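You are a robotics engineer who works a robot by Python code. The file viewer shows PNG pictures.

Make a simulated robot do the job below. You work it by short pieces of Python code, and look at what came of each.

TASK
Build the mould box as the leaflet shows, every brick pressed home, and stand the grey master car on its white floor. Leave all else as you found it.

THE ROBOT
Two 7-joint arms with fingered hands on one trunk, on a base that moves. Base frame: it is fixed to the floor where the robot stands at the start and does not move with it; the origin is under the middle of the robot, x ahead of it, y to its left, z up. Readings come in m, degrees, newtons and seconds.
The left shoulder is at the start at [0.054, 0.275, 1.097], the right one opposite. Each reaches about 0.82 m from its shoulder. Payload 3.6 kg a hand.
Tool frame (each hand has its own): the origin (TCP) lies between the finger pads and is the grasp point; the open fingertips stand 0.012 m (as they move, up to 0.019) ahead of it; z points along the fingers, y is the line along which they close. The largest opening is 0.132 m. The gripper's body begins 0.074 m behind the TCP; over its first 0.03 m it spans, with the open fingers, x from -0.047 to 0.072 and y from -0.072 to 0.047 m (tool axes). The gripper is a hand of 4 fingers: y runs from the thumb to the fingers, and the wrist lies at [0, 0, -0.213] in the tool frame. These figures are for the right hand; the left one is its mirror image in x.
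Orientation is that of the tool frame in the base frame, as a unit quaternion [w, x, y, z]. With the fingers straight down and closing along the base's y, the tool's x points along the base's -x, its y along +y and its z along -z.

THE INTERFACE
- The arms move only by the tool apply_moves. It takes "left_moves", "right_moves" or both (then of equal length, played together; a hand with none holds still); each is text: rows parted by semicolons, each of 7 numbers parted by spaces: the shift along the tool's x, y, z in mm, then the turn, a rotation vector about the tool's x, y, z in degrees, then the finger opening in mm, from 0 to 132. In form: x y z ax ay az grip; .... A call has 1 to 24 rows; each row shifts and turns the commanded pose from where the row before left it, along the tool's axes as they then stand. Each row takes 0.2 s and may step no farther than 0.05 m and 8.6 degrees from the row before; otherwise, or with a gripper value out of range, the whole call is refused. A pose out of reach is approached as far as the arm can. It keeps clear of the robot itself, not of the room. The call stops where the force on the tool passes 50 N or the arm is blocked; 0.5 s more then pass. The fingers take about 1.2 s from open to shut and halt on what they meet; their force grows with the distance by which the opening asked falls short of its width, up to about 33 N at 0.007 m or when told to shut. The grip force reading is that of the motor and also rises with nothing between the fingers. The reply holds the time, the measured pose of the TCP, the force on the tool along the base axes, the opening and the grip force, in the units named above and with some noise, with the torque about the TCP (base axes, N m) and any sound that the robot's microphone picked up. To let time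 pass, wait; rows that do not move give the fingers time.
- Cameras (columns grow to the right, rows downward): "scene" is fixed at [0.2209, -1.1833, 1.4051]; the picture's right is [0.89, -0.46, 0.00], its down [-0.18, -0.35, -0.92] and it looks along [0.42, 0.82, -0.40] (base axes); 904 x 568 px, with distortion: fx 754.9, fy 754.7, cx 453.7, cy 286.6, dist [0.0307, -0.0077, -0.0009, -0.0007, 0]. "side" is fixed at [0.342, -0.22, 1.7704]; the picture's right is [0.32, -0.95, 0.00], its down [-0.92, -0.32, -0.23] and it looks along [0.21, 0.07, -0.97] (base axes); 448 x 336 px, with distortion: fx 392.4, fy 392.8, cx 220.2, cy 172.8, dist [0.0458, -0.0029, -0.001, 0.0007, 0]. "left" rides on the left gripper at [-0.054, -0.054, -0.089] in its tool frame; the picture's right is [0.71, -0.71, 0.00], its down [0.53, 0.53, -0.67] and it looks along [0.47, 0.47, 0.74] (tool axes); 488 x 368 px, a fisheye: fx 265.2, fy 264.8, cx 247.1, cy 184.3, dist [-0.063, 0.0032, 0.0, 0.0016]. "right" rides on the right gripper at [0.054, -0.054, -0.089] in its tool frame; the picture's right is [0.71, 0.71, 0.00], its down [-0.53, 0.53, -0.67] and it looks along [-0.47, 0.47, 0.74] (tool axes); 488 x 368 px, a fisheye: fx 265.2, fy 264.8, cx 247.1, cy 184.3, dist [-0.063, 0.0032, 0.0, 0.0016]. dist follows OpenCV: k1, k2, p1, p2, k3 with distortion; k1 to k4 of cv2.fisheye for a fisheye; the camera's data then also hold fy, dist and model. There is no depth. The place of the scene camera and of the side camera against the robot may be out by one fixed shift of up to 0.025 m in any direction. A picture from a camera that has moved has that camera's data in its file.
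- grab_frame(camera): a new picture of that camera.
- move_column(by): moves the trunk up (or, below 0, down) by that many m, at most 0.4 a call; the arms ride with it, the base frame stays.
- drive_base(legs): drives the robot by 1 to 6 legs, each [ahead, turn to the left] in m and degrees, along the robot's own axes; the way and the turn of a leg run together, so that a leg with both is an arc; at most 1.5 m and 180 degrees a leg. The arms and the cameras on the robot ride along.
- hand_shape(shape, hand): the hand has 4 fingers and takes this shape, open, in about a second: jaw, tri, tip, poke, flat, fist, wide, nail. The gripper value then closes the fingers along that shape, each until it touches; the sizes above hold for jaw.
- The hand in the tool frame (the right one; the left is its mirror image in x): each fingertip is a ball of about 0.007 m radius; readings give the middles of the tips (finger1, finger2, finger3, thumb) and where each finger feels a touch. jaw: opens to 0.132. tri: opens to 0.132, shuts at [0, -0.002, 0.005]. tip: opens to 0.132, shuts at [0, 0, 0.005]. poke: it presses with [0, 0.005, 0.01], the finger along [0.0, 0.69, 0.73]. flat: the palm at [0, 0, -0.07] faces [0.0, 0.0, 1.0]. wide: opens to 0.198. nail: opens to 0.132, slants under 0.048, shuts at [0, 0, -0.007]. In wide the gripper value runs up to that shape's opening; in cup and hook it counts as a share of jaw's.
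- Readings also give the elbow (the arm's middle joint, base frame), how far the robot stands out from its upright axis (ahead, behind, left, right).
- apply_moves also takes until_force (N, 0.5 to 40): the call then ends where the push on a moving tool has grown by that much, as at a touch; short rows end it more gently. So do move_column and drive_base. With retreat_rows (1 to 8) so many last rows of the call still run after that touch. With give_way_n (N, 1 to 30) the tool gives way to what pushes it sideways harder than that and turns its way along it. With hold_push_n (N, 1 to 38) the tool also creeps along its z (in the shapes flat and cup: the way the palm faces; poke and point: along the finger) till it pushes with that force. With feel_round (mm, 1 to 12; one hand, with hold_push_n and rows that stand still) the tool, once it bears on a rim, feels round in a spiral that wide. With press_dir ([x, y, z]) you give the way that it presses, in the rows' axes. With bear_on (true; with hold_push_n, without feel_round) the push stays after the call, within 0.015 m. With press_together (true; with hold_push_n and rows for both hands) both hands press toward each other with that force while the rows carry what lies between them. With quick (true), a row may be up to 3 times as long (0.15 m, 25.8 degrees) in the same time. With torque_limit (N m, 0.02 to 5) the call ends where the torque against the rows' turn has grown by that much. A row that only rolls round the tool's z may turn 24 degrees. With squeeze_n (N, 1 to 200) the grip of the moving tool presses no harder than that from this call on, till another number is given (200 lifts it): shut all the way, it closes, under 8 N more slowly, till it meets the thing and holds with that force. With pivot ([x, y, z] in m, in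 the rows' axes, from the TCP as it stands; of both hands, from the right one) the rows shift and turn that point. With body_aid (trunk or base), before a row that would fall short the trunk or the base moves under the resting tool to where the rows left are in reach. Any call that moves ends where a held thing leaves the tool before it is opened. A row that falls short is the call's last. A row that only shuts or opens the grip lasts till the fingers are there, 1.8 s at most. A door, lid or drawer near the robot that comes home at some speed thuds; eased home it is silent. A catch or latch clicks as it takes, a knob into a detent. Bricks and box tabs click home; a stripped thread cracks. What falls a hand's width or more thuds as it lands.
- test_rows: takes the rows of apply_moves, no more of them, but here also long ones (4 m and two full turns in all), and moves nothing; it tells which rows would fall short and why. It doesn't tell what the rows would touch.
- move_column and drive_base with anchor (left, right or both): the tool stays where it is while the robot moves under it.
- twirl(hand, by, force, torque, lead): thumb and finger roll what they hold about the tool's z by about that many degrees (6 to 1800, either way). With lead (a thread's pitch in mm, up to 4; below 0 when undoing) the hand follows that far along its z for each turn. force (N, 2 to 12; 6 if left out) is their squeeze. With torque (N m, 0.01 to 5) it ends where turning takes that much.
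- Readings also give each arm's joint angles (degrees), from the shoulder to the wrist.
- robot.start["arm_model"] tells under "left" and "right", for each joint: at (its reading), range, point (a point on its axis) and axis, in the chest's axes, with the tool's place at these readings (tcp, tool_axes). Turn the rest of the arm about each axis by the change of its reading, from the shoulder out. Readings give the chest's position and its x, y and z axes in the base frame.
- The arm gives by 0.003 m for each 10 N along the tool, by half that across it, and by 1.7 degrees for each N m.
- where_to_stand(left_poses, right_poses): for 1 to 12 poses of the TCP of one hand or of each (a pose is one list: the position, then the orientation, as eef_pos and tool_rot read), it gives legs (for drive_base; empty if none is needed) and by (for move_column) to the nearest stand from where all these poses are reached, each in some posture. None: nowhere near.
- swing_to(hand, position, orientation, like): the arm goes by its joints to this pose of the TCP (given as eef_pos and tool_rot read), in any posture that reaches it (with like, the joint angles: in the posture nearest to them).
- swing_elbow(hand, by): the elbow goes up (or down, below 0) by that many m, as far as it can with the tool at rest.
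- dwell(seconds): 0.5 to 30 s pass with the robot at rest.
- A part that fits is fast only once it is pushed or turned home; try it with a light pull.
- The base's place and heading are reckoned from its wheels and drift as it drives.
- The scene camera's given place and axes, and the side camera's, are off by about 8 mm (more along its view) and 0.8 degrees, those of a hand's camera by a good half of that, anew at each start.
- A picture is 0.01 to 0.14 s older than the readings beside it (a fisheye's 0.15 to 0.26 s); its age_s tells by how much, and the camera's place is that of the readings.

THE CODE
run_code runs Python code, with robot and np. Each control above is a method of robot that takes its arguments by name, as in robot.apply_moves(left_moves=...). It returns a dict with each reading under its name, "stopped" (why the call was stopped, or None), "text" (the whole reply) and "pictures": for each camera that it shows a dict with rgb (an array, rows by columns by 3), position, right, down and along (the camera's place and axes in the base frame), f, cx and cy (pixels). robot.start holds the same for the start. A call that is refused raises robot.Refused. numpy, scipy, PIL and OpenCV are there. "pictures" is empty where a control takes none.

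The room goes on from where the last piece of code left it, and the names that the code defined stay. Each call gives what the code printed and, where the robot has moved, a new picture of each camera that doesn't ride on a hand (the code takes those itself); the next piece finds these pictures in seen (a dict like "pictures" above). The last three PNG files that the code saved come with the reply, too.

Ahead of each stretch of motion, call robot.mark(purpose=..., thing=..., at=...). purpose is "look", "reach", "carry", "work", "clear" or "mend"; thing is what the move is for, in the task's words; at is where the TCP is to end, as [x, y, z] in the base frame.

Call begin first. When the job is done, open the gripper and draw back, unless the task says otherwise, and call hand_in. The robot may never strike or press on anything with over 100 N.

Request:
begin()

```text
The code runs in /workdir/runs/start0.
time: 0.0
left_eef_pos: [0.417, -0.0397, 1.0135]
left_tool_rot: [-0.001, 0.0, 1.0, 0.0]
left_wrist_force: [-0.1, -0.4, 0.2]
left_wrist_torque: [0.04, 0.01, 0.03]
left_opening: 0.1318
left_grip_force: 0.0
left_shape: jaw
left_fingertips: [[-0.0726, -0.0001, 0.0047], [0.0002, 0.0725, 0.0049], [0.073, -0.0001, 0.0048], [0.0006, -0.0722, 0.0054]]
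left_joint angles: [108.9, 21.8, -68.7, 80.1, -75.1, 97.2, -7.2]
left_elbow: [0.3528, 0.2398, 1.1823]
right_eef_pos: [0.4256, -0.4184, 0.947]
right_tool_rot: [0.0, 0.0, 1.0, 0.001]
right_wrist_force: [-0.2, 0.2, 0.8]
right_wrist_torque: [-0.02, 0.03, 0.0]
right_opening: 0.1322
right_grip_force: 0.0
right_shape: jaw
right_fingertips: [[0.0719, -0.0003, 0.0048], [0.0008, 0.0716, 0.005], [-0.0719, 0.0003, 0.005], [-0.0004, -0.0728, 0.0051]]
right_joint angles: [54.1, 81.9, -32.6, 106.0, -85.5, 104.1, 126.9]
right_elbow: [0.1832, -0.5647, 1.0891]
trunk travel left (down, up): [-0.35, 0.326]
robot x, y, heading: [-0.0011, -0.0012, -0.0]
stands out: [0.506, 0.25, 0.342, 0.632]
chest position: [0.0135, -0.0004, 1.0722]
chest axes: [[0.998, 0.0, -0.0635], [0.0, 1.0, 0.0001], [0.0635, -0.0001, 0.998]]
at 0 s; pictures: scene, side
```

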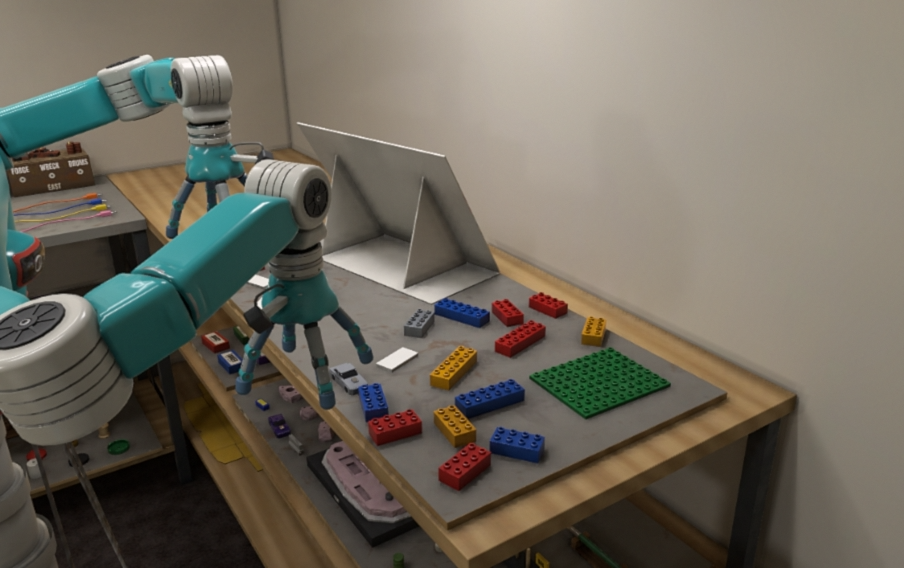

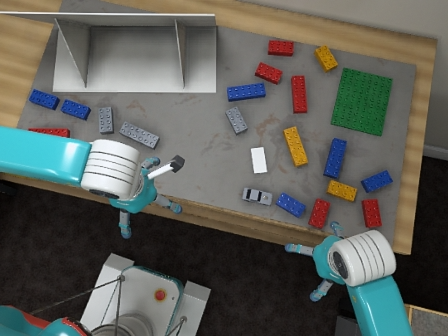

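```python
import numpy as np, cv2, os
from PIL import Image
print(os.getcwd())
print(robot.start.keys())
for k,v in robot.start.items():
    if k not in ('pictures','text'): print(k, v)
P={}
for c in ['scene','side','left','right']:
    r=robot.grab_frame(camera=c)
    p=r['pictures'][c]; P[c]=p
    print(c,{k:v for k,v in p.items() if k!='rgb'}, p['rgb'].shape)
def save(name,img,scale=1):
    im=Image.fromarray(np.asarray(img).astype(np.uint8))
    if scale!=1: im=im.resize((int(im.width*scale),int(im.height*scale)),Image.LANCZOS)
    im.save(name)
save('side0.png',P['side']['rgb'],3)
save('left0.png',P['left']['rgb'],2)
save('right0.png',P['right']['rgb'],2)
```

```text
/workdir/runs/start0
dict_keys(['stopped', 'text', 'time', 'left_eef_pos', 'left_tool_rot', 'left_wrist_force', 'left_wrist_torque', 'left_opening', 'left_grip_force', 'left_shape', 'left_fingertips', 'left_joint angles', 'left_elbow', 'right_eef_pos', 'right_tool_rot', 'right_wrist_force', 'right_wrist_torque', 'right_opening', 'right_grip_force', 'right_shape', 'right_fingertips', 'right_joint angles', 'right_elbow', 'trunk travel left (down, up)', 'robot x, y, heading', 'stands out', 'chest position', 'chest axes', 'pictures', 'arm_model'])
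stopped None
time 0.0
left_eef_pos [0.417, -0.0397, 1.0135]
left_tool_rot [-0.001, 0.0, 1.0, 0.0]
left_wrist_force [-0.1, -0.4, 0.2]
left_wrist_torque [0.04, 0.01, 0.03]
left_opening 0.1318
left_grip_force 0.0
left_shape jaw
left_fingertips [[-0.0726, -0.0001, 0.0047], [0.0002, 0.0725, 0.0049], [0.073, -0.0001, 0.0048], [0.0006, -0.0722, 0.0054]]
left_joint angles [108.9, 21.8, -68.7, 80.1, -75.1, 97.2, -7.2]
left_elbow [0.3528, 0.2398, 1.1823]
right_eef_pos [0.4256, -0.4184, 0.947]
right_tool_rot [0.0, 0.0, 1.0, 0.001]
right_wrist_force [-0.2, 0.2, 0.8]
right_wrist_torque [-0.02, 0.03, 0.0]
right_opening 0.1322
right_grip_force 0.0
right_shape jaw
right_fingertips [[0.0719, -0.0003, 0.0048], [0.0008, 0.0716, 0.005], [-0.0719, 0.0003, 0.005], [-0.0004, -0.0728, 0.0051]]
right_joint angles [54.1, 81.9, -32.6, 106.0, -85.5, 104.1, 126.9]
right_elbow [0.1832, -0.5647, 1.0891]
trunk travel left (down, up) [-0.35, 0.326]
robot x, y, heading [-0.0011, -0.0012, -0.0]
stands out [0.506, 0.25, 0.342, 0.632]
chest position [0.0135, -0.0004, 1.0722]
chest axes [[0.998, 0.0, -0.0635], [0.0, 1.0, 0.0001], [0.0635, -0.0001, 0.998]]
arm_model {'left': {'at': [108.91, 21.77, -68.68, 80.09, -75.1, 97.21, -7.15], 'range': [[-66.0, 170.0], [-23.0, 147.0], [-147.0, 147.0], [2.0, 144.0], [-164.0, 164.0], [-115.0, 115.0], [-172.0, 172.0]], 'point': [[0.0189, 0.2146, 0.0014], [0.0379, 0.2748, 0.0269], [0.1261, 0.273, 0.0581], [0.3307, 0.2398, 0.1331], [0.3686, 0.1535, 0.1545], [0.3912, -0.0392, 0.1807], [0.3947, -0.0392, 0.1258]], 'axis': [[0.0003, -0.9554, -0.2955], [-0.3249, -0.2795, 0.9035], [-0.9427, 0.0191, -0.3331], [0.3303, -0.0886, -0.9397], [-0.1155, 0.9843, -0.1334], [0.9902, 0.1246, 0.0626], [-0.0631, 0.0002, 0.998]], 'slides': [False, False, False, False, False, False, False], 'tcp':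 [0.4047, -0.0393, -0.0318], 'tool_axes': [[-0.998, -0.0001, -0.0631], [-0.0001, 1.0, -0.0002], [0.0631, -0.0002, -0.998]]}, 'right': {'at': [54.12, 81.92, -32.64, 106.01, -85.47, 104.06, 126.91], 'range': [[-66.0, 170.0], [-23.0, 147.0], [-147.0, 147.0], [2.0, 144.0], [-164.0, 164.0], [-115.0, 115.0], [-172.0, 172.0]], 'point': [[0.0189, -0.2145, 0.0015], [0.0352, -0.2801, 0.0094], [0.0676, -0.3679, 0.0121], [0.169, -0.5629, 0.0275], [0.2557, -0.5328, 0.0576], [0.4043, -0.4187, 0.1147], [0.4078, -0.4187, 0.0598]], 'axis': [[-0.0003, -0.9553, 0.2956], [-0.5854, -0.2395, -0.7746], [0.3458, -0.9379, 0.0286], [-0.3018, -0.0823, 0.9498], [0.7587, 0.5826, 0.2915], [-0.5994, 0.7995, -0.038], [0.0633, 0.0001, -0.998]], 'slides': [False, False, False, False, False, False, False], 'tcp': [0.4178, -0.4186, -0.0977], 'tool_axes': [[-0.998, -0.0001, -0.0633], [-0.0001, 1.0, 0.0001], [0.0633, 0.0001, -0.998]]}}
scene {'position': array([ 0.2209, -1.1833,  1.4051]), 'right': array([ 0.8874, -0.4609,  0.    ]), 'down': array([-0.1822, -0.3508, -0.9185]), 'along': array([ 0.4234,  0.8152, -0.3953]), 'f': 754.9, 'cx': 453.7, 'cy': 286.6, 'fy': 754.7, 'dist': array([ 0.0307, -0.0077, -0.0009, -0.0007,  0.    ]), 'model': 'radial', 'age_s': 0.031} (568, 904, 3)
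side {'position': array([ 0.342 , -0.22  ,  1.7704]), 'right': array([ 0.3235, -0.9462,  0.    ]), 'down': array([-0.9218, -0.3152, -0.2259]), 'along': array([ 0.2137,  0.0731, -0.9742]), 'f': 392.4, 'cx': 220.2, 'cy': 172.8, 'fy': 392.8, 'dist': array([ 0.0458, -0.0029, -0.001 ,  0.0007,  0.    ]), 'model': 'radial', 'age_s': 0.039} (336, 448, 3)
left {'position': array([ 0.4703, -0.0931,  1.1015]), 'right': array([-7.068e-01, -7.074e-01,  7.000e-04]), 'down': array([-0.5255,  0.5258,  0.6688]), 'along': array([-0.4734,  0.4723, -0.7435]), 'f': 265.2, 'cx': 247.1, 'cy': 184.3, 'fy': 264.8, 'dist': array([-0.063 ,  0.0032,  0.    ,  0.0016]), 'model': 'fisheye', 'age_s': 0.238} (368, 488, 3)
right {'position': array([ 0.372 , -0.4726,  1.0342]), 'right': array([-0.7072,  0.7071,  0.001 ]), 'down': array([0.5261, 0.5252, 0.6689]), 'along': array([ 0.4724,  0.4735, -0.7434]), 'f': 265.2, 'cx': 247.1, 'cy': 184.3, 'fy': 264.8, 'dist': array([-0.063 ,  0.0032,  0.    ,  0.0016]), 'model': 'fisheye', 'age_s': 0.21} (368, 488, 3)
at 0 s; pictures: side0.png, left0.png, right0.png
```

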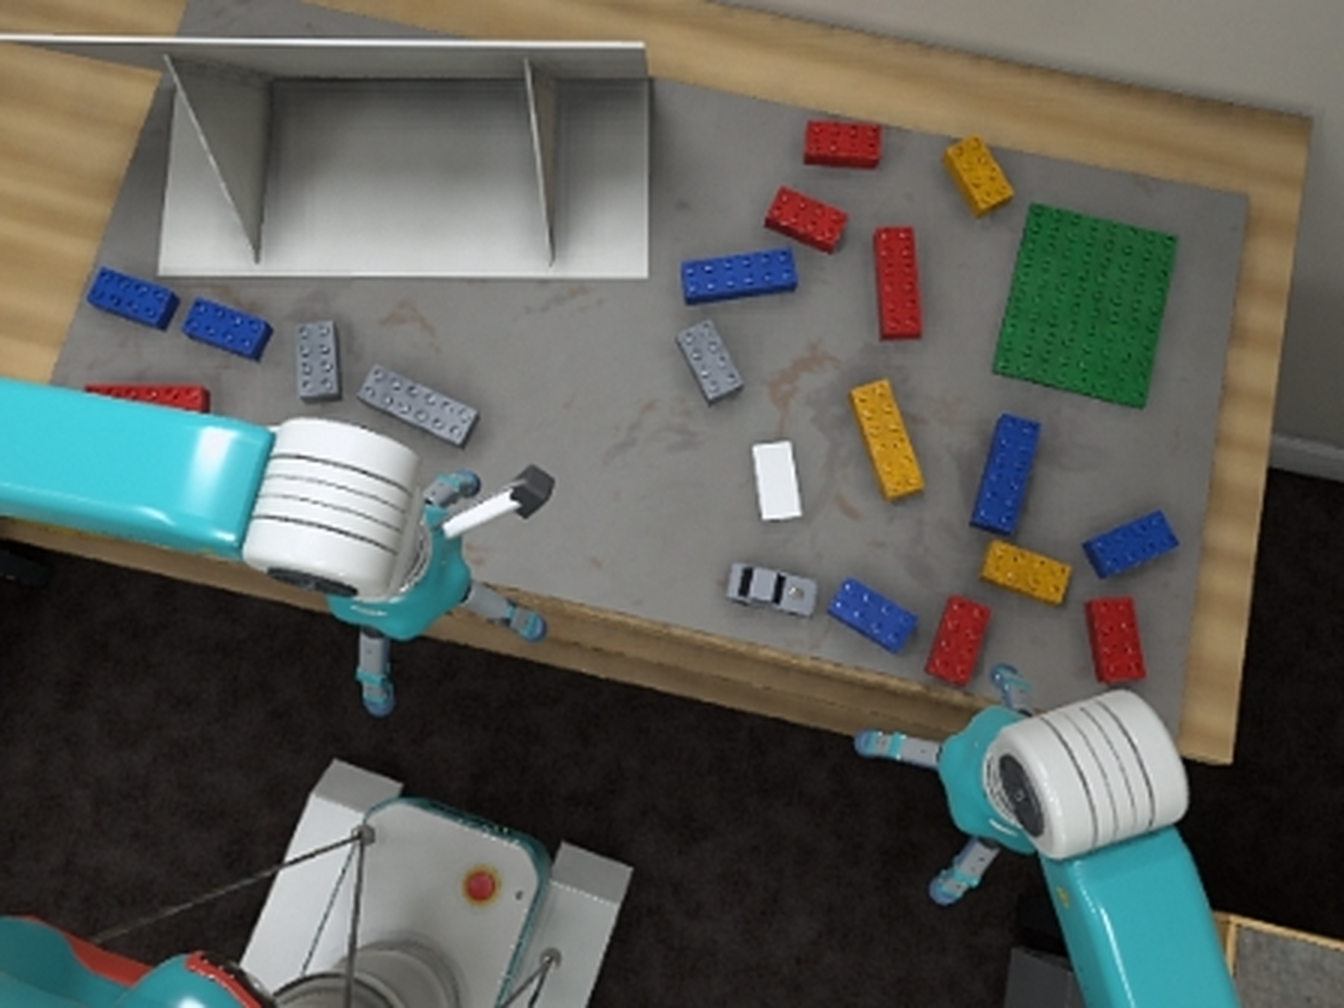

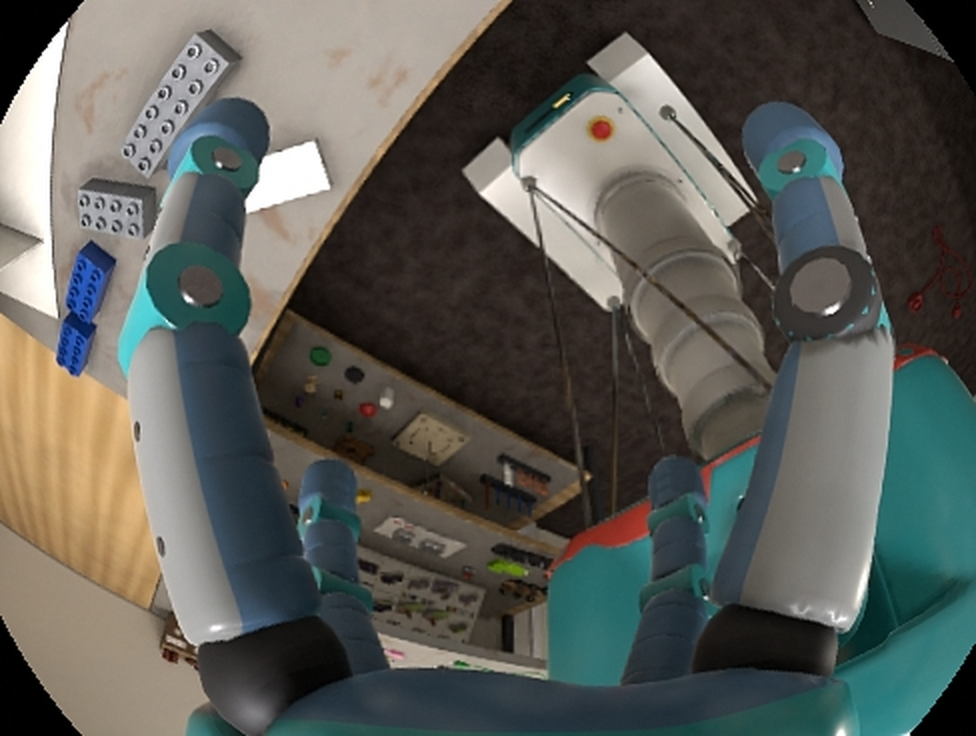

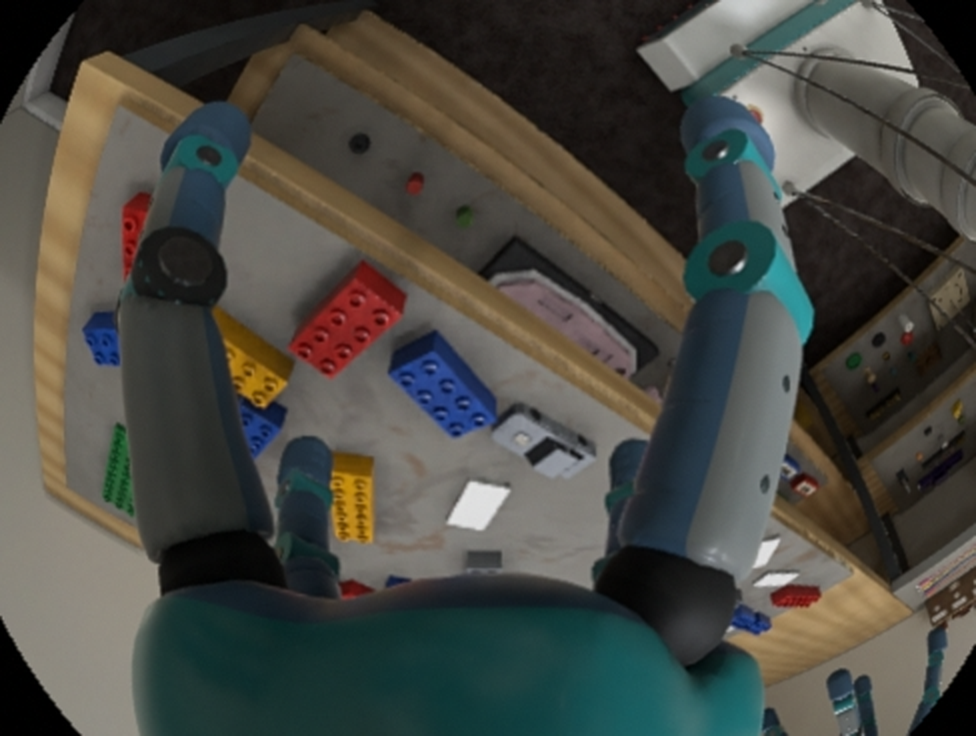

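```python
from scipy.spatial.transform import Rotation as Rot
def Kof(p): return np.array([[p['f'],0,p['cx']],[0,p.get('fy',p['f']),p['cy']],[0,0,1.]])
def Rof(p): return np.stack([p['right'],p['down'],p['along']],1)
def rays(p,uv):
    uv=np.asarray(uv,float).reshape(-1,1,2)
    if p['model']=='fisheye':
        x=(uv[:,0,0]-p['cx'])/p['f']; y=(uv[:,0,1]-p['cy'])/p['fy']
        td=np.hypot(x,y); th=td.copy(); k=p['dist']
        for _ in range(20):
            f=th*(1+k[0]*th**2+k[1]*th**4+k[2]*th**6+k[3]*th**8)-td
            df=1+3*k[0]*th**2+5*k[1]*th**4+7*k[2]*th**6+9*k[3]*th**8
            th=th-f/df
        s=np.sin(th)/np.maximum(td,1e-9)
        d=np.stack([x*s,y*s,np.cos(th)],1)
    else:
        n=cv2.undistortPoints(uv,Kof(p),np.array(p['dist'],float))[:,0]
        d=np.c_[n,np.ones(len(n))]
    d=d@Rof(p).T
    return d/np.linalg.norm(d,axis=1,keepdims=True)
def proj(p,X):
    X=np.asarray(X,float).reshape(-1,3)
    c=(X-p['position'])@Rof(p)
    k=p['dist']
    if p['model']=='fisheye':
        r=np.hypot(c[:,0],c[:,1]); th=np.arctan2(r,c[:,2])
        td=th*(1+k[0]*th**2+k[1]*th**4+k[2]*th**6+k[3]*th**8)
        s=td/np.maximum(r,1e-12)
        return np.stack([p['f']*c[:,0]*s+p['cx'],p['fy']*c[:,1]*s+p['cy']],1)
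    x=c[:,0]/c[:,2]; y=c[:,1]/c[:,2]; r2=x*x+y*y
    g=1+k[0]*r2+k[1]*r2**2+k[4]*r2**3
    xd=x*g+2*k[2]*x*y+k[3]*(r2+2*x*x); yd=y*g+k[2]*(r2+2*y*y)+2*k[3]*x*y
    return np.stack([p['f']*xd+p['cx'],p['fy']*yd+p['cy']],1)
def onz(p,uv,z):
    d=rays(p,uv); t=(z-p['position'][2])/d[:,2]
    return p['position']+d*t[:,None]
def tri(obs):
    A=np.zeros((3,3)); b=np.zeros(3)
    for p,uv in obs:
        d=rays(p,uv)[0]; M=np.eye(3)-np.outer(d,d); A+=M; b+=M@p['position']
    X=np.linalg.solve(A,b)
    return X,[np.round(proj(p,X)[0]-np.array(uv),1) for p,uv in obs]
def avg(cam,n=8):
    ps=[robot.grab_frame(camera=cam)['pictures'][cam] for _ in range(n)]
    p=dict(ps[-1]); p['rgb']=np.mean([q['rgb'].astype(float) for q in ps],0)
    for k in ['position','right','down','along']: p[k]=np.mean([q[k] for q in ps],0)
    return p
def crop(name,p,x0,y0,x1,y1,s=4,grid=20,pts=None):
    img=np.clip(p['rgb'] if isinstance(p,dict) else p,0,255).astype(np.uint8)[y0:y1,x0:x1]
    im=cv2.resize(img,None,fx=s,fy=s,interpolation=cv2.INTER_CUBIC)
    if grid:
        for x in range((x0//grid+1)*grid,x1,grid):
            X=int((x-x0+.5)*s); cv2.line(im,(X,0),(X,8),(255,255,0),1); cv2.putText(im,str(x),(X-12,20),0,.4,(255,255,0),1)
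        for y in range((y0//grid+1)*grid,y1,grid):
            Y=int((y-y0+.5)*s); cv2.line(im,(0,Y),(8,Y),(255,255,0),1); cv2.putText(im,str(y),(10,Y+4),0,.4,(255,255,0),1)
    if pts is not None:
        for u,v in pts: cv2.circle(im,(int((u-x0+.5)*s),int((v-y0+.5)*s)),2,(255,0,255),-1)
    Image.fromarray(im).save(name)
S0=avg('scene'); D0=avg('side'); L0=avg('left'); R0=avg('right')
crop('a.png',S0,200,100,540,330,4)
crop('b.png',S0,320,270,740,540,3)
crop('c.png',D0,210,20,430,240,6)
import time
```

```text
at 0 s; pictures: a.png, b.png, c.png
```

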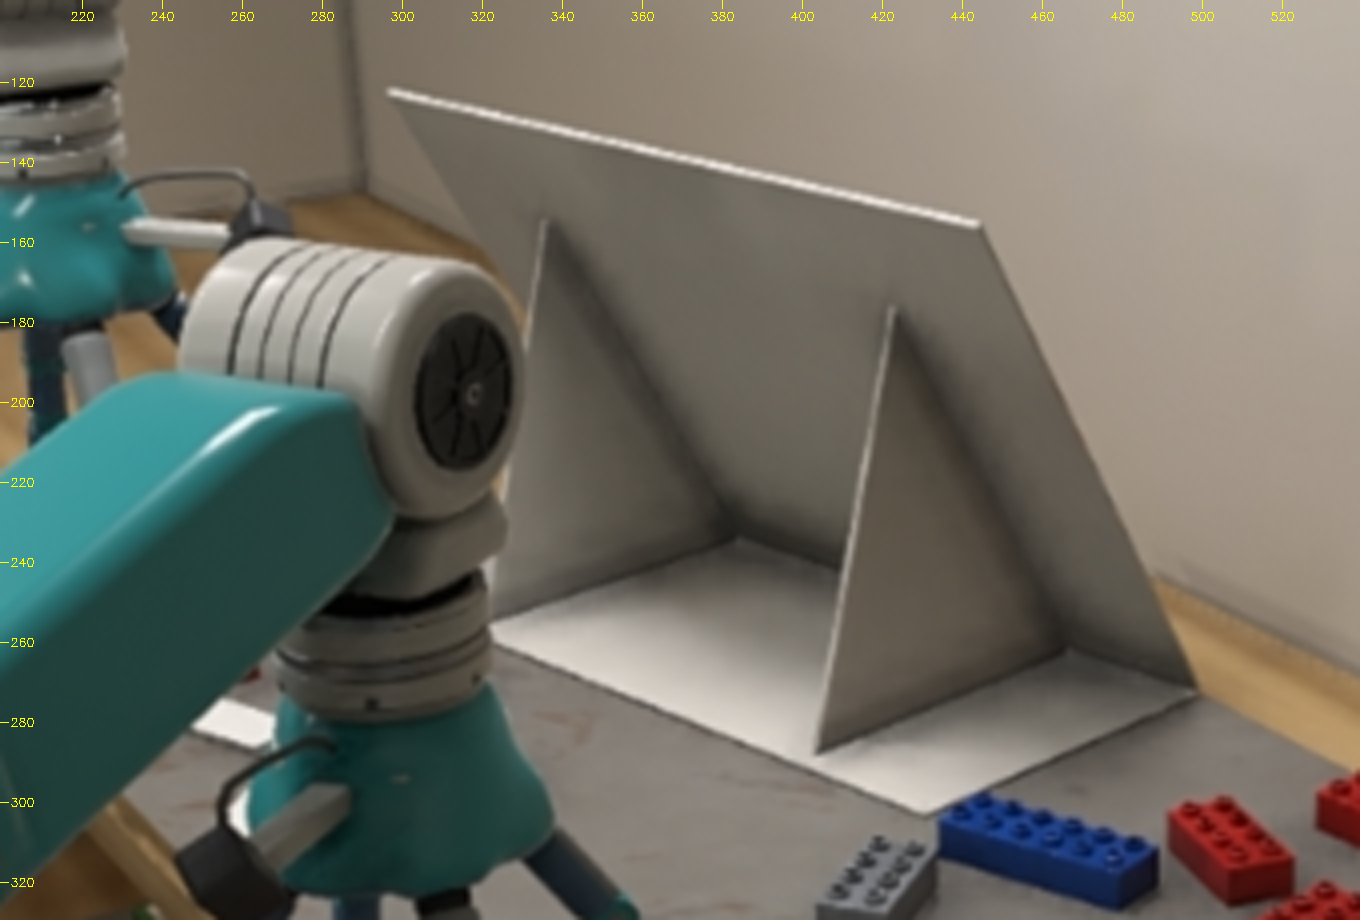

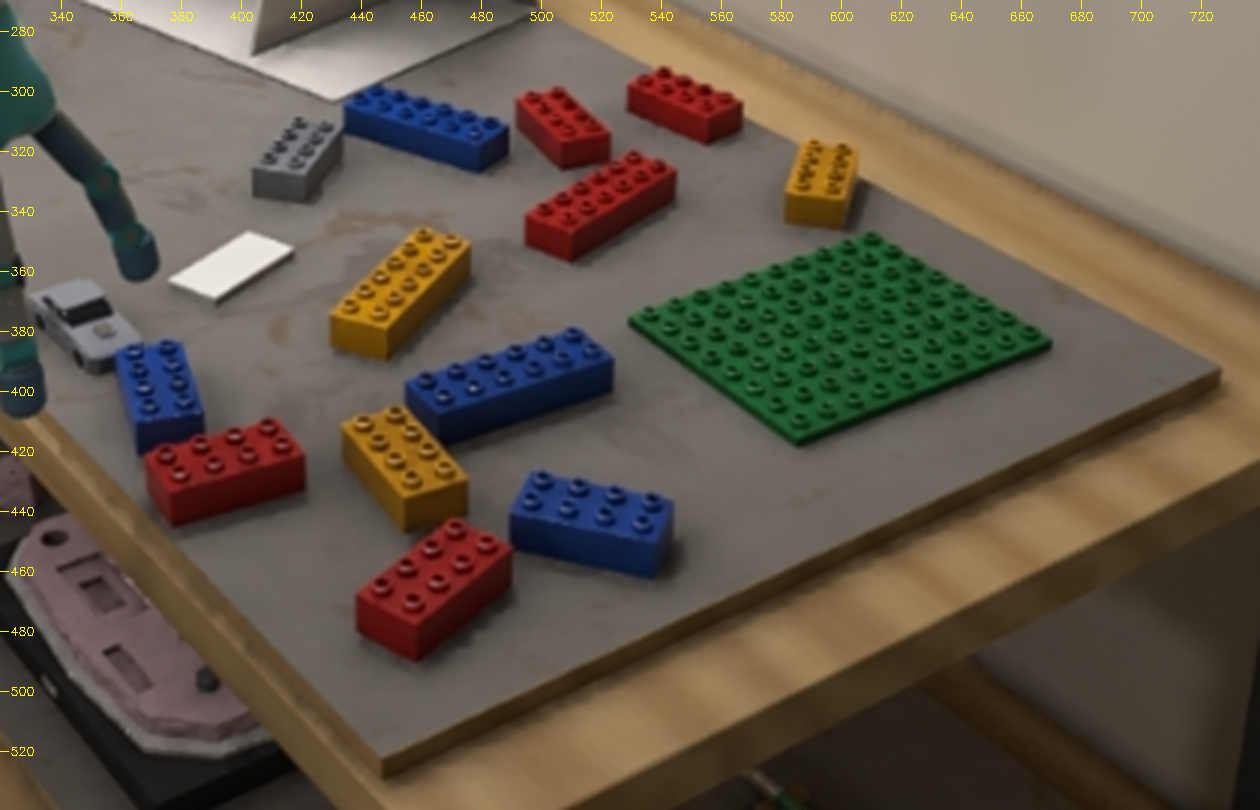

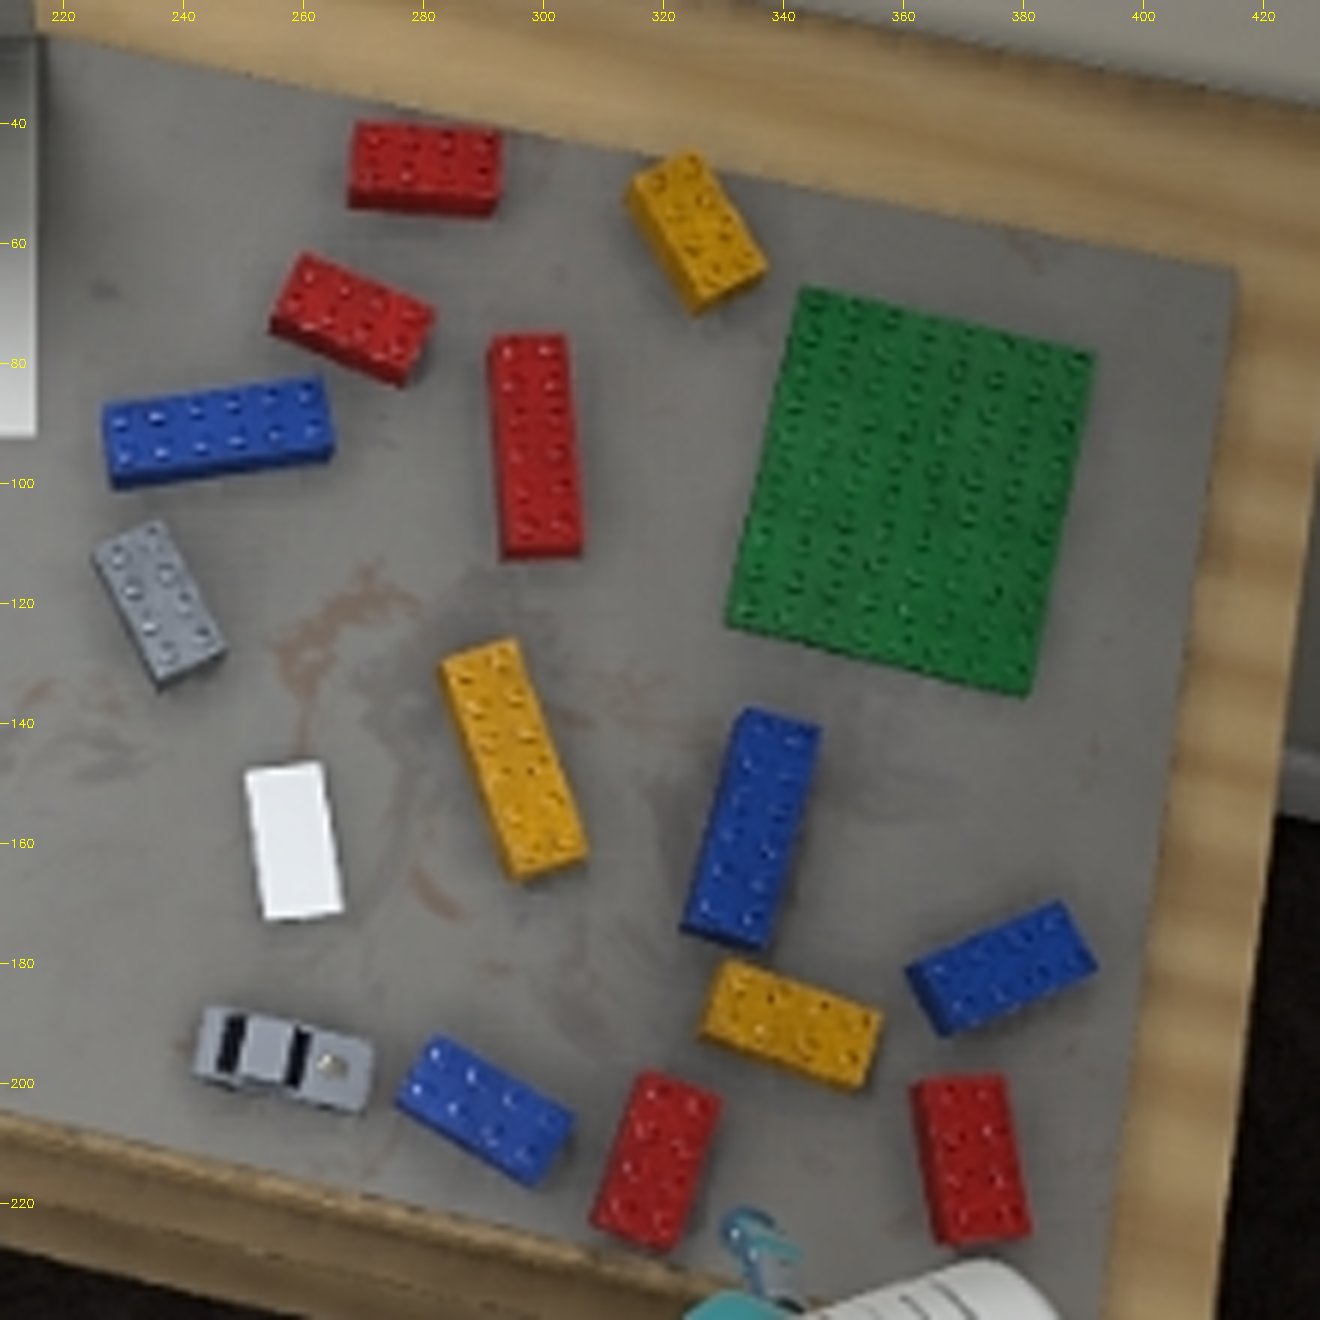

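```python
np.set_printoptions(precision=4,suppress=True,linewidth=160)
def c2(px,py,x0,y0,s): return (px/s+x0-.5,py/s+y0-.5)
sb=lambda x,y:c2(x,y,320,270,3); sa=lambda x,y:c2(x,y,200,100,4); dc=lambda x,y:c2(x,y,210,20,6); d3=lambda x,y:c2(x,y,0,0,3)
pairs={'plate near-left':(sb(628,319),dc(725,624)),'plate near-right':(sb(799,440),dc(1029,697)),'plate far-right':(sb(1052,342),dc(1097,353)),'plate far-left':(sb(870,236),dc(802,285)),
'mat far right':(sb(1221,370),dc(1237,270)),
'tile a':(sb(168,281),dc(265,920)),'tile b':(sb(215,299),dc(343,911)),'tile c':(sb(294,249),dc(322,761)),'tile d':(sb(249,232),dc(244,769)),
'stand near right':(sa(927,813),d3(648,277)),'stand far right':(sa(1196,692),d3(650,78)),'stand top right':(sa(980,225),d3(644,45)),'gusset r top':(sa(892,310),d3(527,60)),'gusset l top':(sa(546,222),d3(167,56)),'gus r foot':(sa(818,752),d3(552,265))}
for k,(a,b) in pairs.items():
    print(k,*tri([(S0,a),(D0,b)]))
crop('a.png',D0,0,0,230,200,6)
crop('b.png',R0,0,0,488,368,3,grid=40)
crop('c.png',L0,0,0,244,244,5)
```

```text
plate near-left [ 0.7606 -0.3714  0.8415] [array([-4.1,  2. ]), array([ 1.7, -2.2])]
plate near-right [ 0.7698 -0.4976  0.8415] [array([-4.7,  2.4]), array([ 1.9, -2.3])]
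plate far-right [ 0.9264 -0.4872  0.8435] [array([-4.3,  2.5]), array([ 2. , -2.3])]
plate far-left [ 0.9172 -0.3611  0.844 ] [array([-3.7,  2.1]), array([ 1.7, -2.2])]
mat far right [ 0.9865 -0.5361  0.8373] [array([-4.6,  2.8]), array([ 2.3, -2.4])]
tile a [ 0.5771 -0.2283  0.8408] [array([-3.1,  1. ]), array([ 1. , -1.7])]
tile b [ 0.5908 -0.2571  0.8411] [array([-3.1,  1.1]), array([ 1.1, -1.7])]
tile c [ 0.6476 -0.23    0.8424] [array([-2.7,  1. ]), array([ 1. , -1.5])]
tile d [ 0.6346 -0.2007  0.8418] [array([-2.8,  1. ]), array([ 1. , -1.7])]
stand near right [ 0.7472 -0.0718  0.8424] [array([-2.8,  1.2]), array([ 1.1, -1.9])]
stand far right [ 0.9221 -0.0131  0.8465] [array([-2.3,  1.2]), array([ 1. , -1.7])]
stand top right [ 0.7831 -0.0593  1.1022] [array([-2.2,  1.2]), array([ 1.2, -2. ])]
gusset r top [0.7823 0.0272 1.0454] [array([-1.8,  0.9]), array([ 0.9, -1.6])]
gusset l top [0.7014 0.2602 1.0459] [array([-1. ,  0.4]), array([ 0.5, -1. ])]
gus r foot [0.7298 0.0084 0.8451] [array([-2.7,  1. ]), array([ 1.1, -1.8])]
at 0 s; pictures: a.png, b.png, c.png
```

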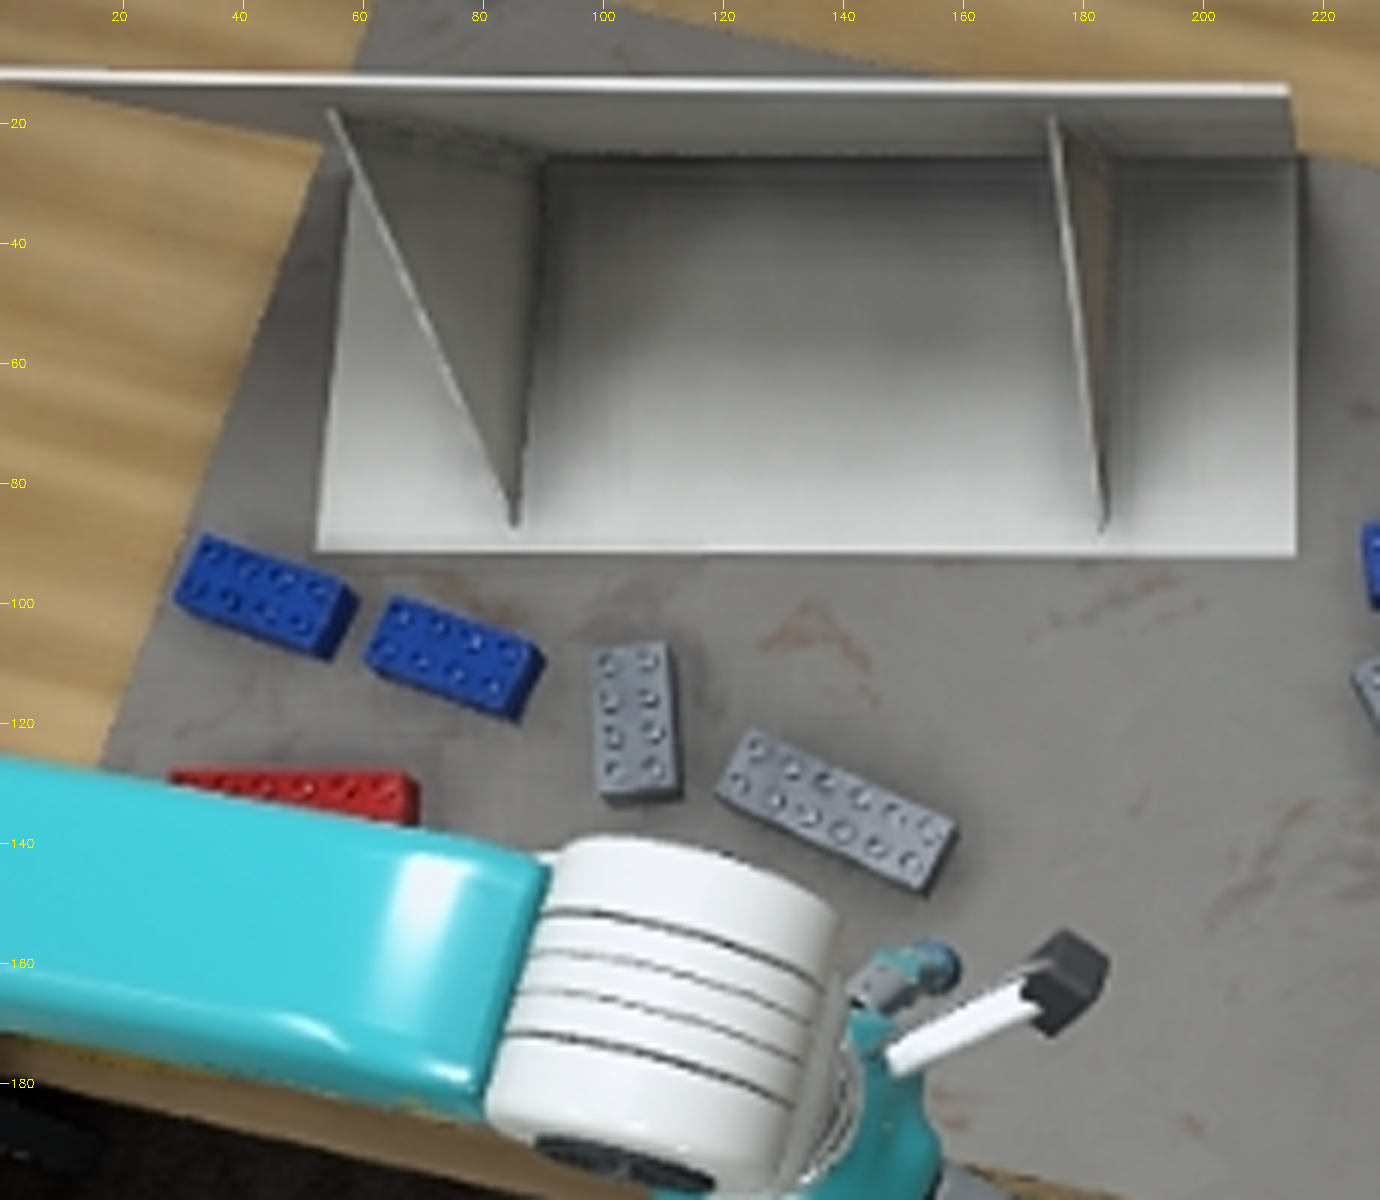

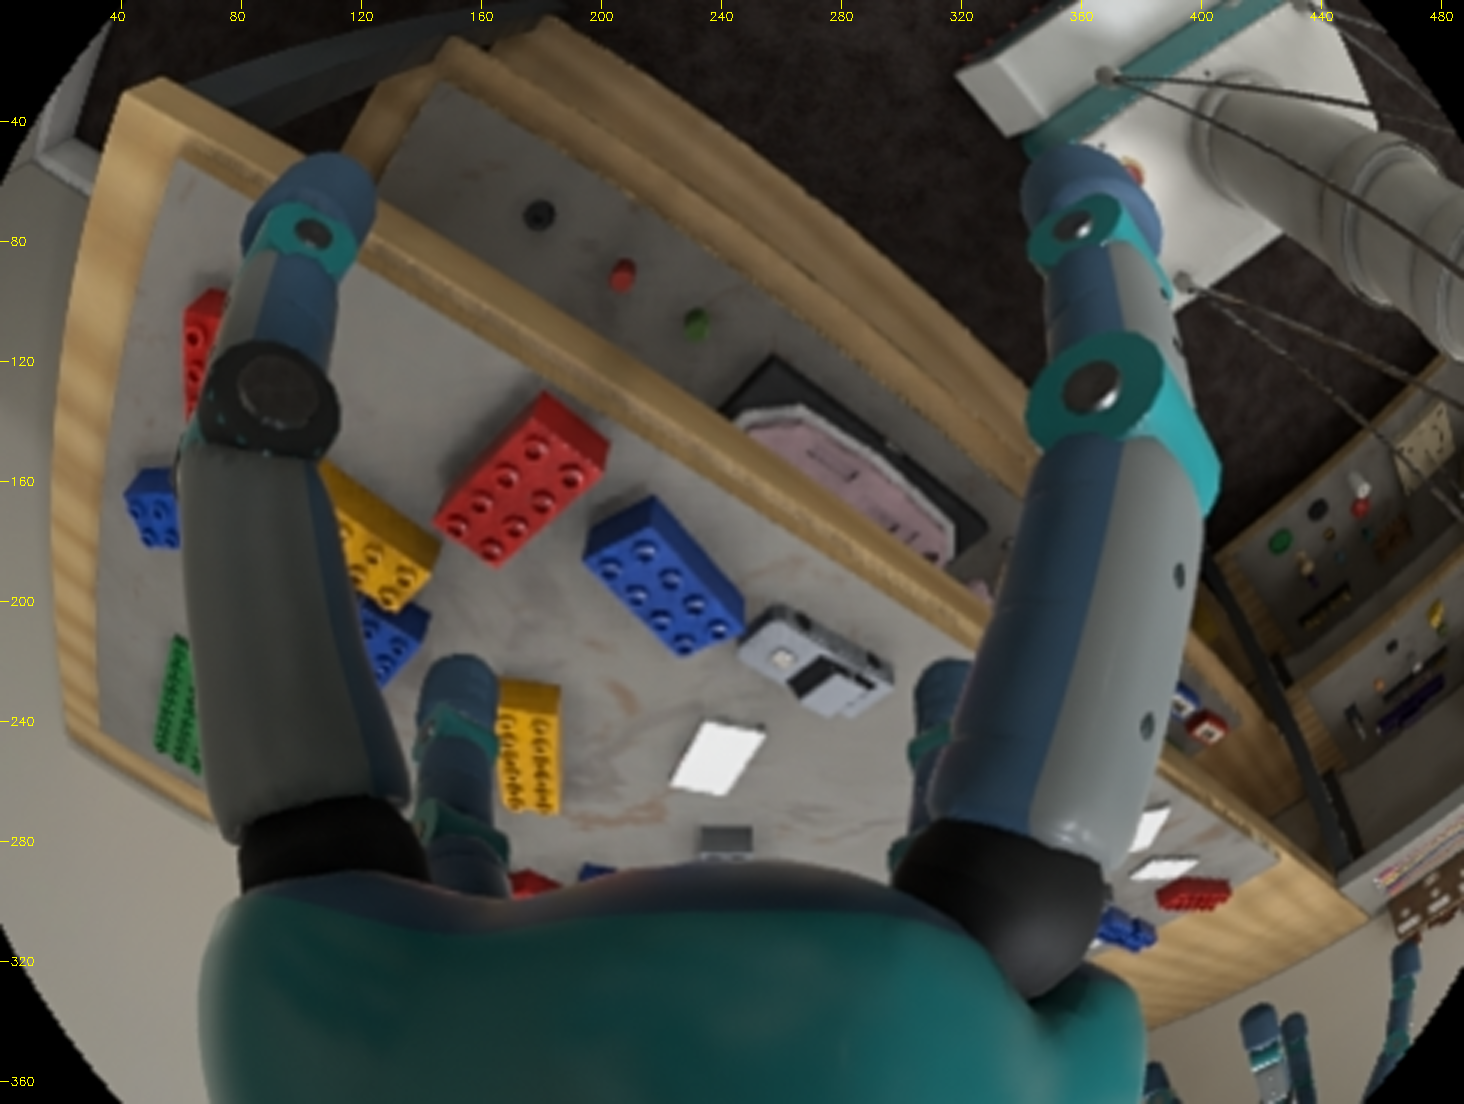

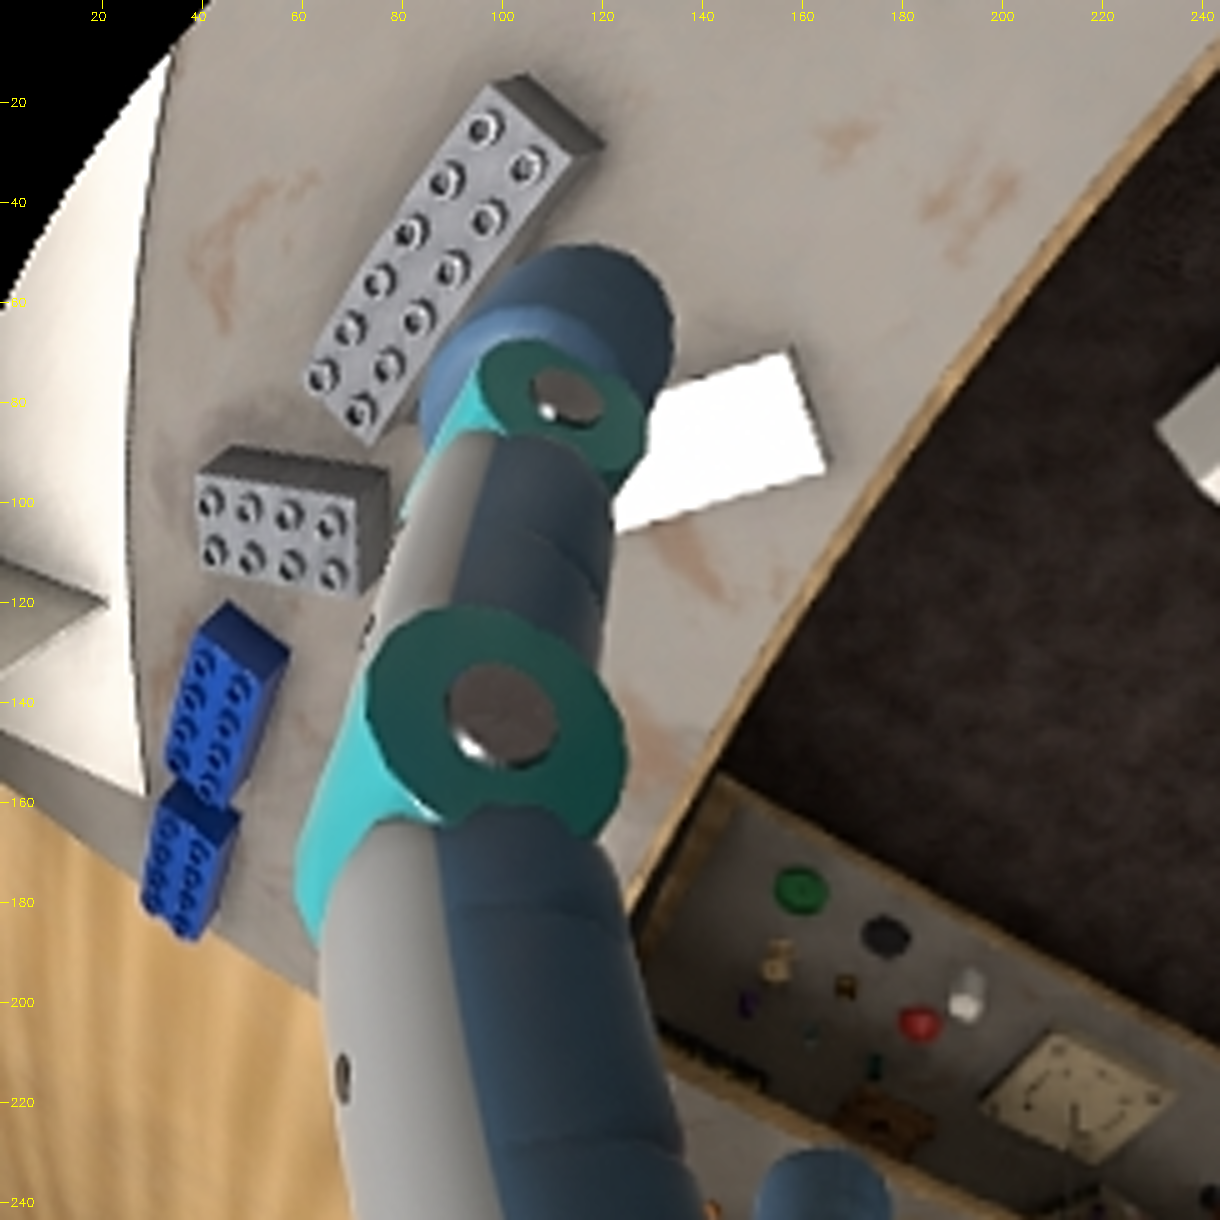

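```python
print('table far right',tri([(S0,(796,395)),(D0,d3(1311,117))]))
print('table near right',tri([(S0,(470,567)),(D0,d3(1232,764))]))
print('table far edge',onz(D0,[d3(1311,117),d3(720,0)],0.83))
print('table near edge',onz(D0,[d3(1232,764),d3(600,622),d3(0,520)],0.83))
print('baseboard',onz(D0,[d3(1270,470),d3(1343,487)],0.0), onz(D0,[d3(1272,436),d3(1343,452)],0.08))
print('base corners',onz(D0,[d3(335,760),d3(403,785),d3(563,842),d3(632,868)],0.1),onz(D0,[d3(335,760),d3(403,785),d3(563,842),d3(632,868)],0.2))
print('base corner tri',tri([(D0,d3(335,760)),(L0,(498/2,138/2))]),tri([(D0,d3(632,868)),(L0,(626/2,33/2))]))
print('stand top left',onz(S0,[sa(388,92)],1.102))
print('scene table corner', onz(S0,[(290,148),(487,243),(796,395)],0.83))
print(robot.where_to_stand(left_poses=[[0.88,0.2,1.2,0,0,1,0]]))
print(robot.where_to_stand(right_poses=[[0.92,-0.49,0.88,0,0,1,0],[0.77,-0.37,0.88,0,0,1,0],[0.53,-0.5,0.87,0,0,1,0]]))
crop('a.png',S0,0,0,904,568,1.6,grid=50)
```

```text
table far right (array([ 1.0838, -0.5741,  0.8266]), [array([-4.9,  3.1]), array([ 2.6, -2.6])])
table near right (array([ 0.5167, -0.6389,  0.812 ]), [array([-5.5,  2.1]), array([ 1.4, -2.2])])
table far edge [[ 1.0718 -0.5682  0.83  ]
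 [ 1.0209 -0.043   0.83  ]]
table near edge [[ 0.5074 -0.6289  0.83  ]
 [ 0.4525 -0.1294  0.83  ]
 [ 0.3745  0.3577  0.83  ]]
baseboard [[ 1.1071 -0.947  -0.    ]
 [ 1.1155 -1.0559  0.    ]] [[ 1.1246 -0.9055  0.08  ]
 [ 1.1329 -1.0073  0.08  ]]
base corners [[ 0.239   0.2237  0.1   ]
 [ 0.2378  0.1222  0.1   ]
 [ 0.2376 -0.1125  0.1   ]
 [ 0.236  -0.2129  0.1   ]] [[ 0.2452  0.1971  0.2   ]
 [ 0.244   0.1017  0.2   ]
 [ 0.2438 -0.119   0.2   ]
 [ 0.2424 -0.2133  0.2   ]]
base corner tri (array([0.2679, 0.1287, 0.2678]), [array([14.4, -0.4]), array([-6.3, 13.7])]) (array([ 0.2384, -0.2183,  0.0636]), [array([ 1.6, -0.6]), array([-0.2,  1.6])])
stand top left [[0.6512 0.3402 1.102 ]]
scene table corner [[ 0.8916  1.2949  0.83  ]
 [ 1.0158  0.1864  0.83  ]
 [ 1.0919 -0.575   0.83  ]]
{'stopped': None, 'text': 'legs: [[0.0, 45.0], [0.2121, 0.0], [0.0, -135.0]]\nby: 0.2', 'legs': [[0.0, 45.0], [0.2121, 0.0], [0.0, -135.0]], 'by': 0.2, 'pictures': {}}
{'stopped': None, 'text': 'legs: [[0.0, -53.1], [0.375, 0.0], [0.0, 143.1]]\nby: 0.0', 'legs': [[0.0, -53.1], [0.375, 0.0], [0.0, 143.1]], 'by': 0.0, 'pictures': {}}
at 0 s; pictures: scene, side, a.png
```

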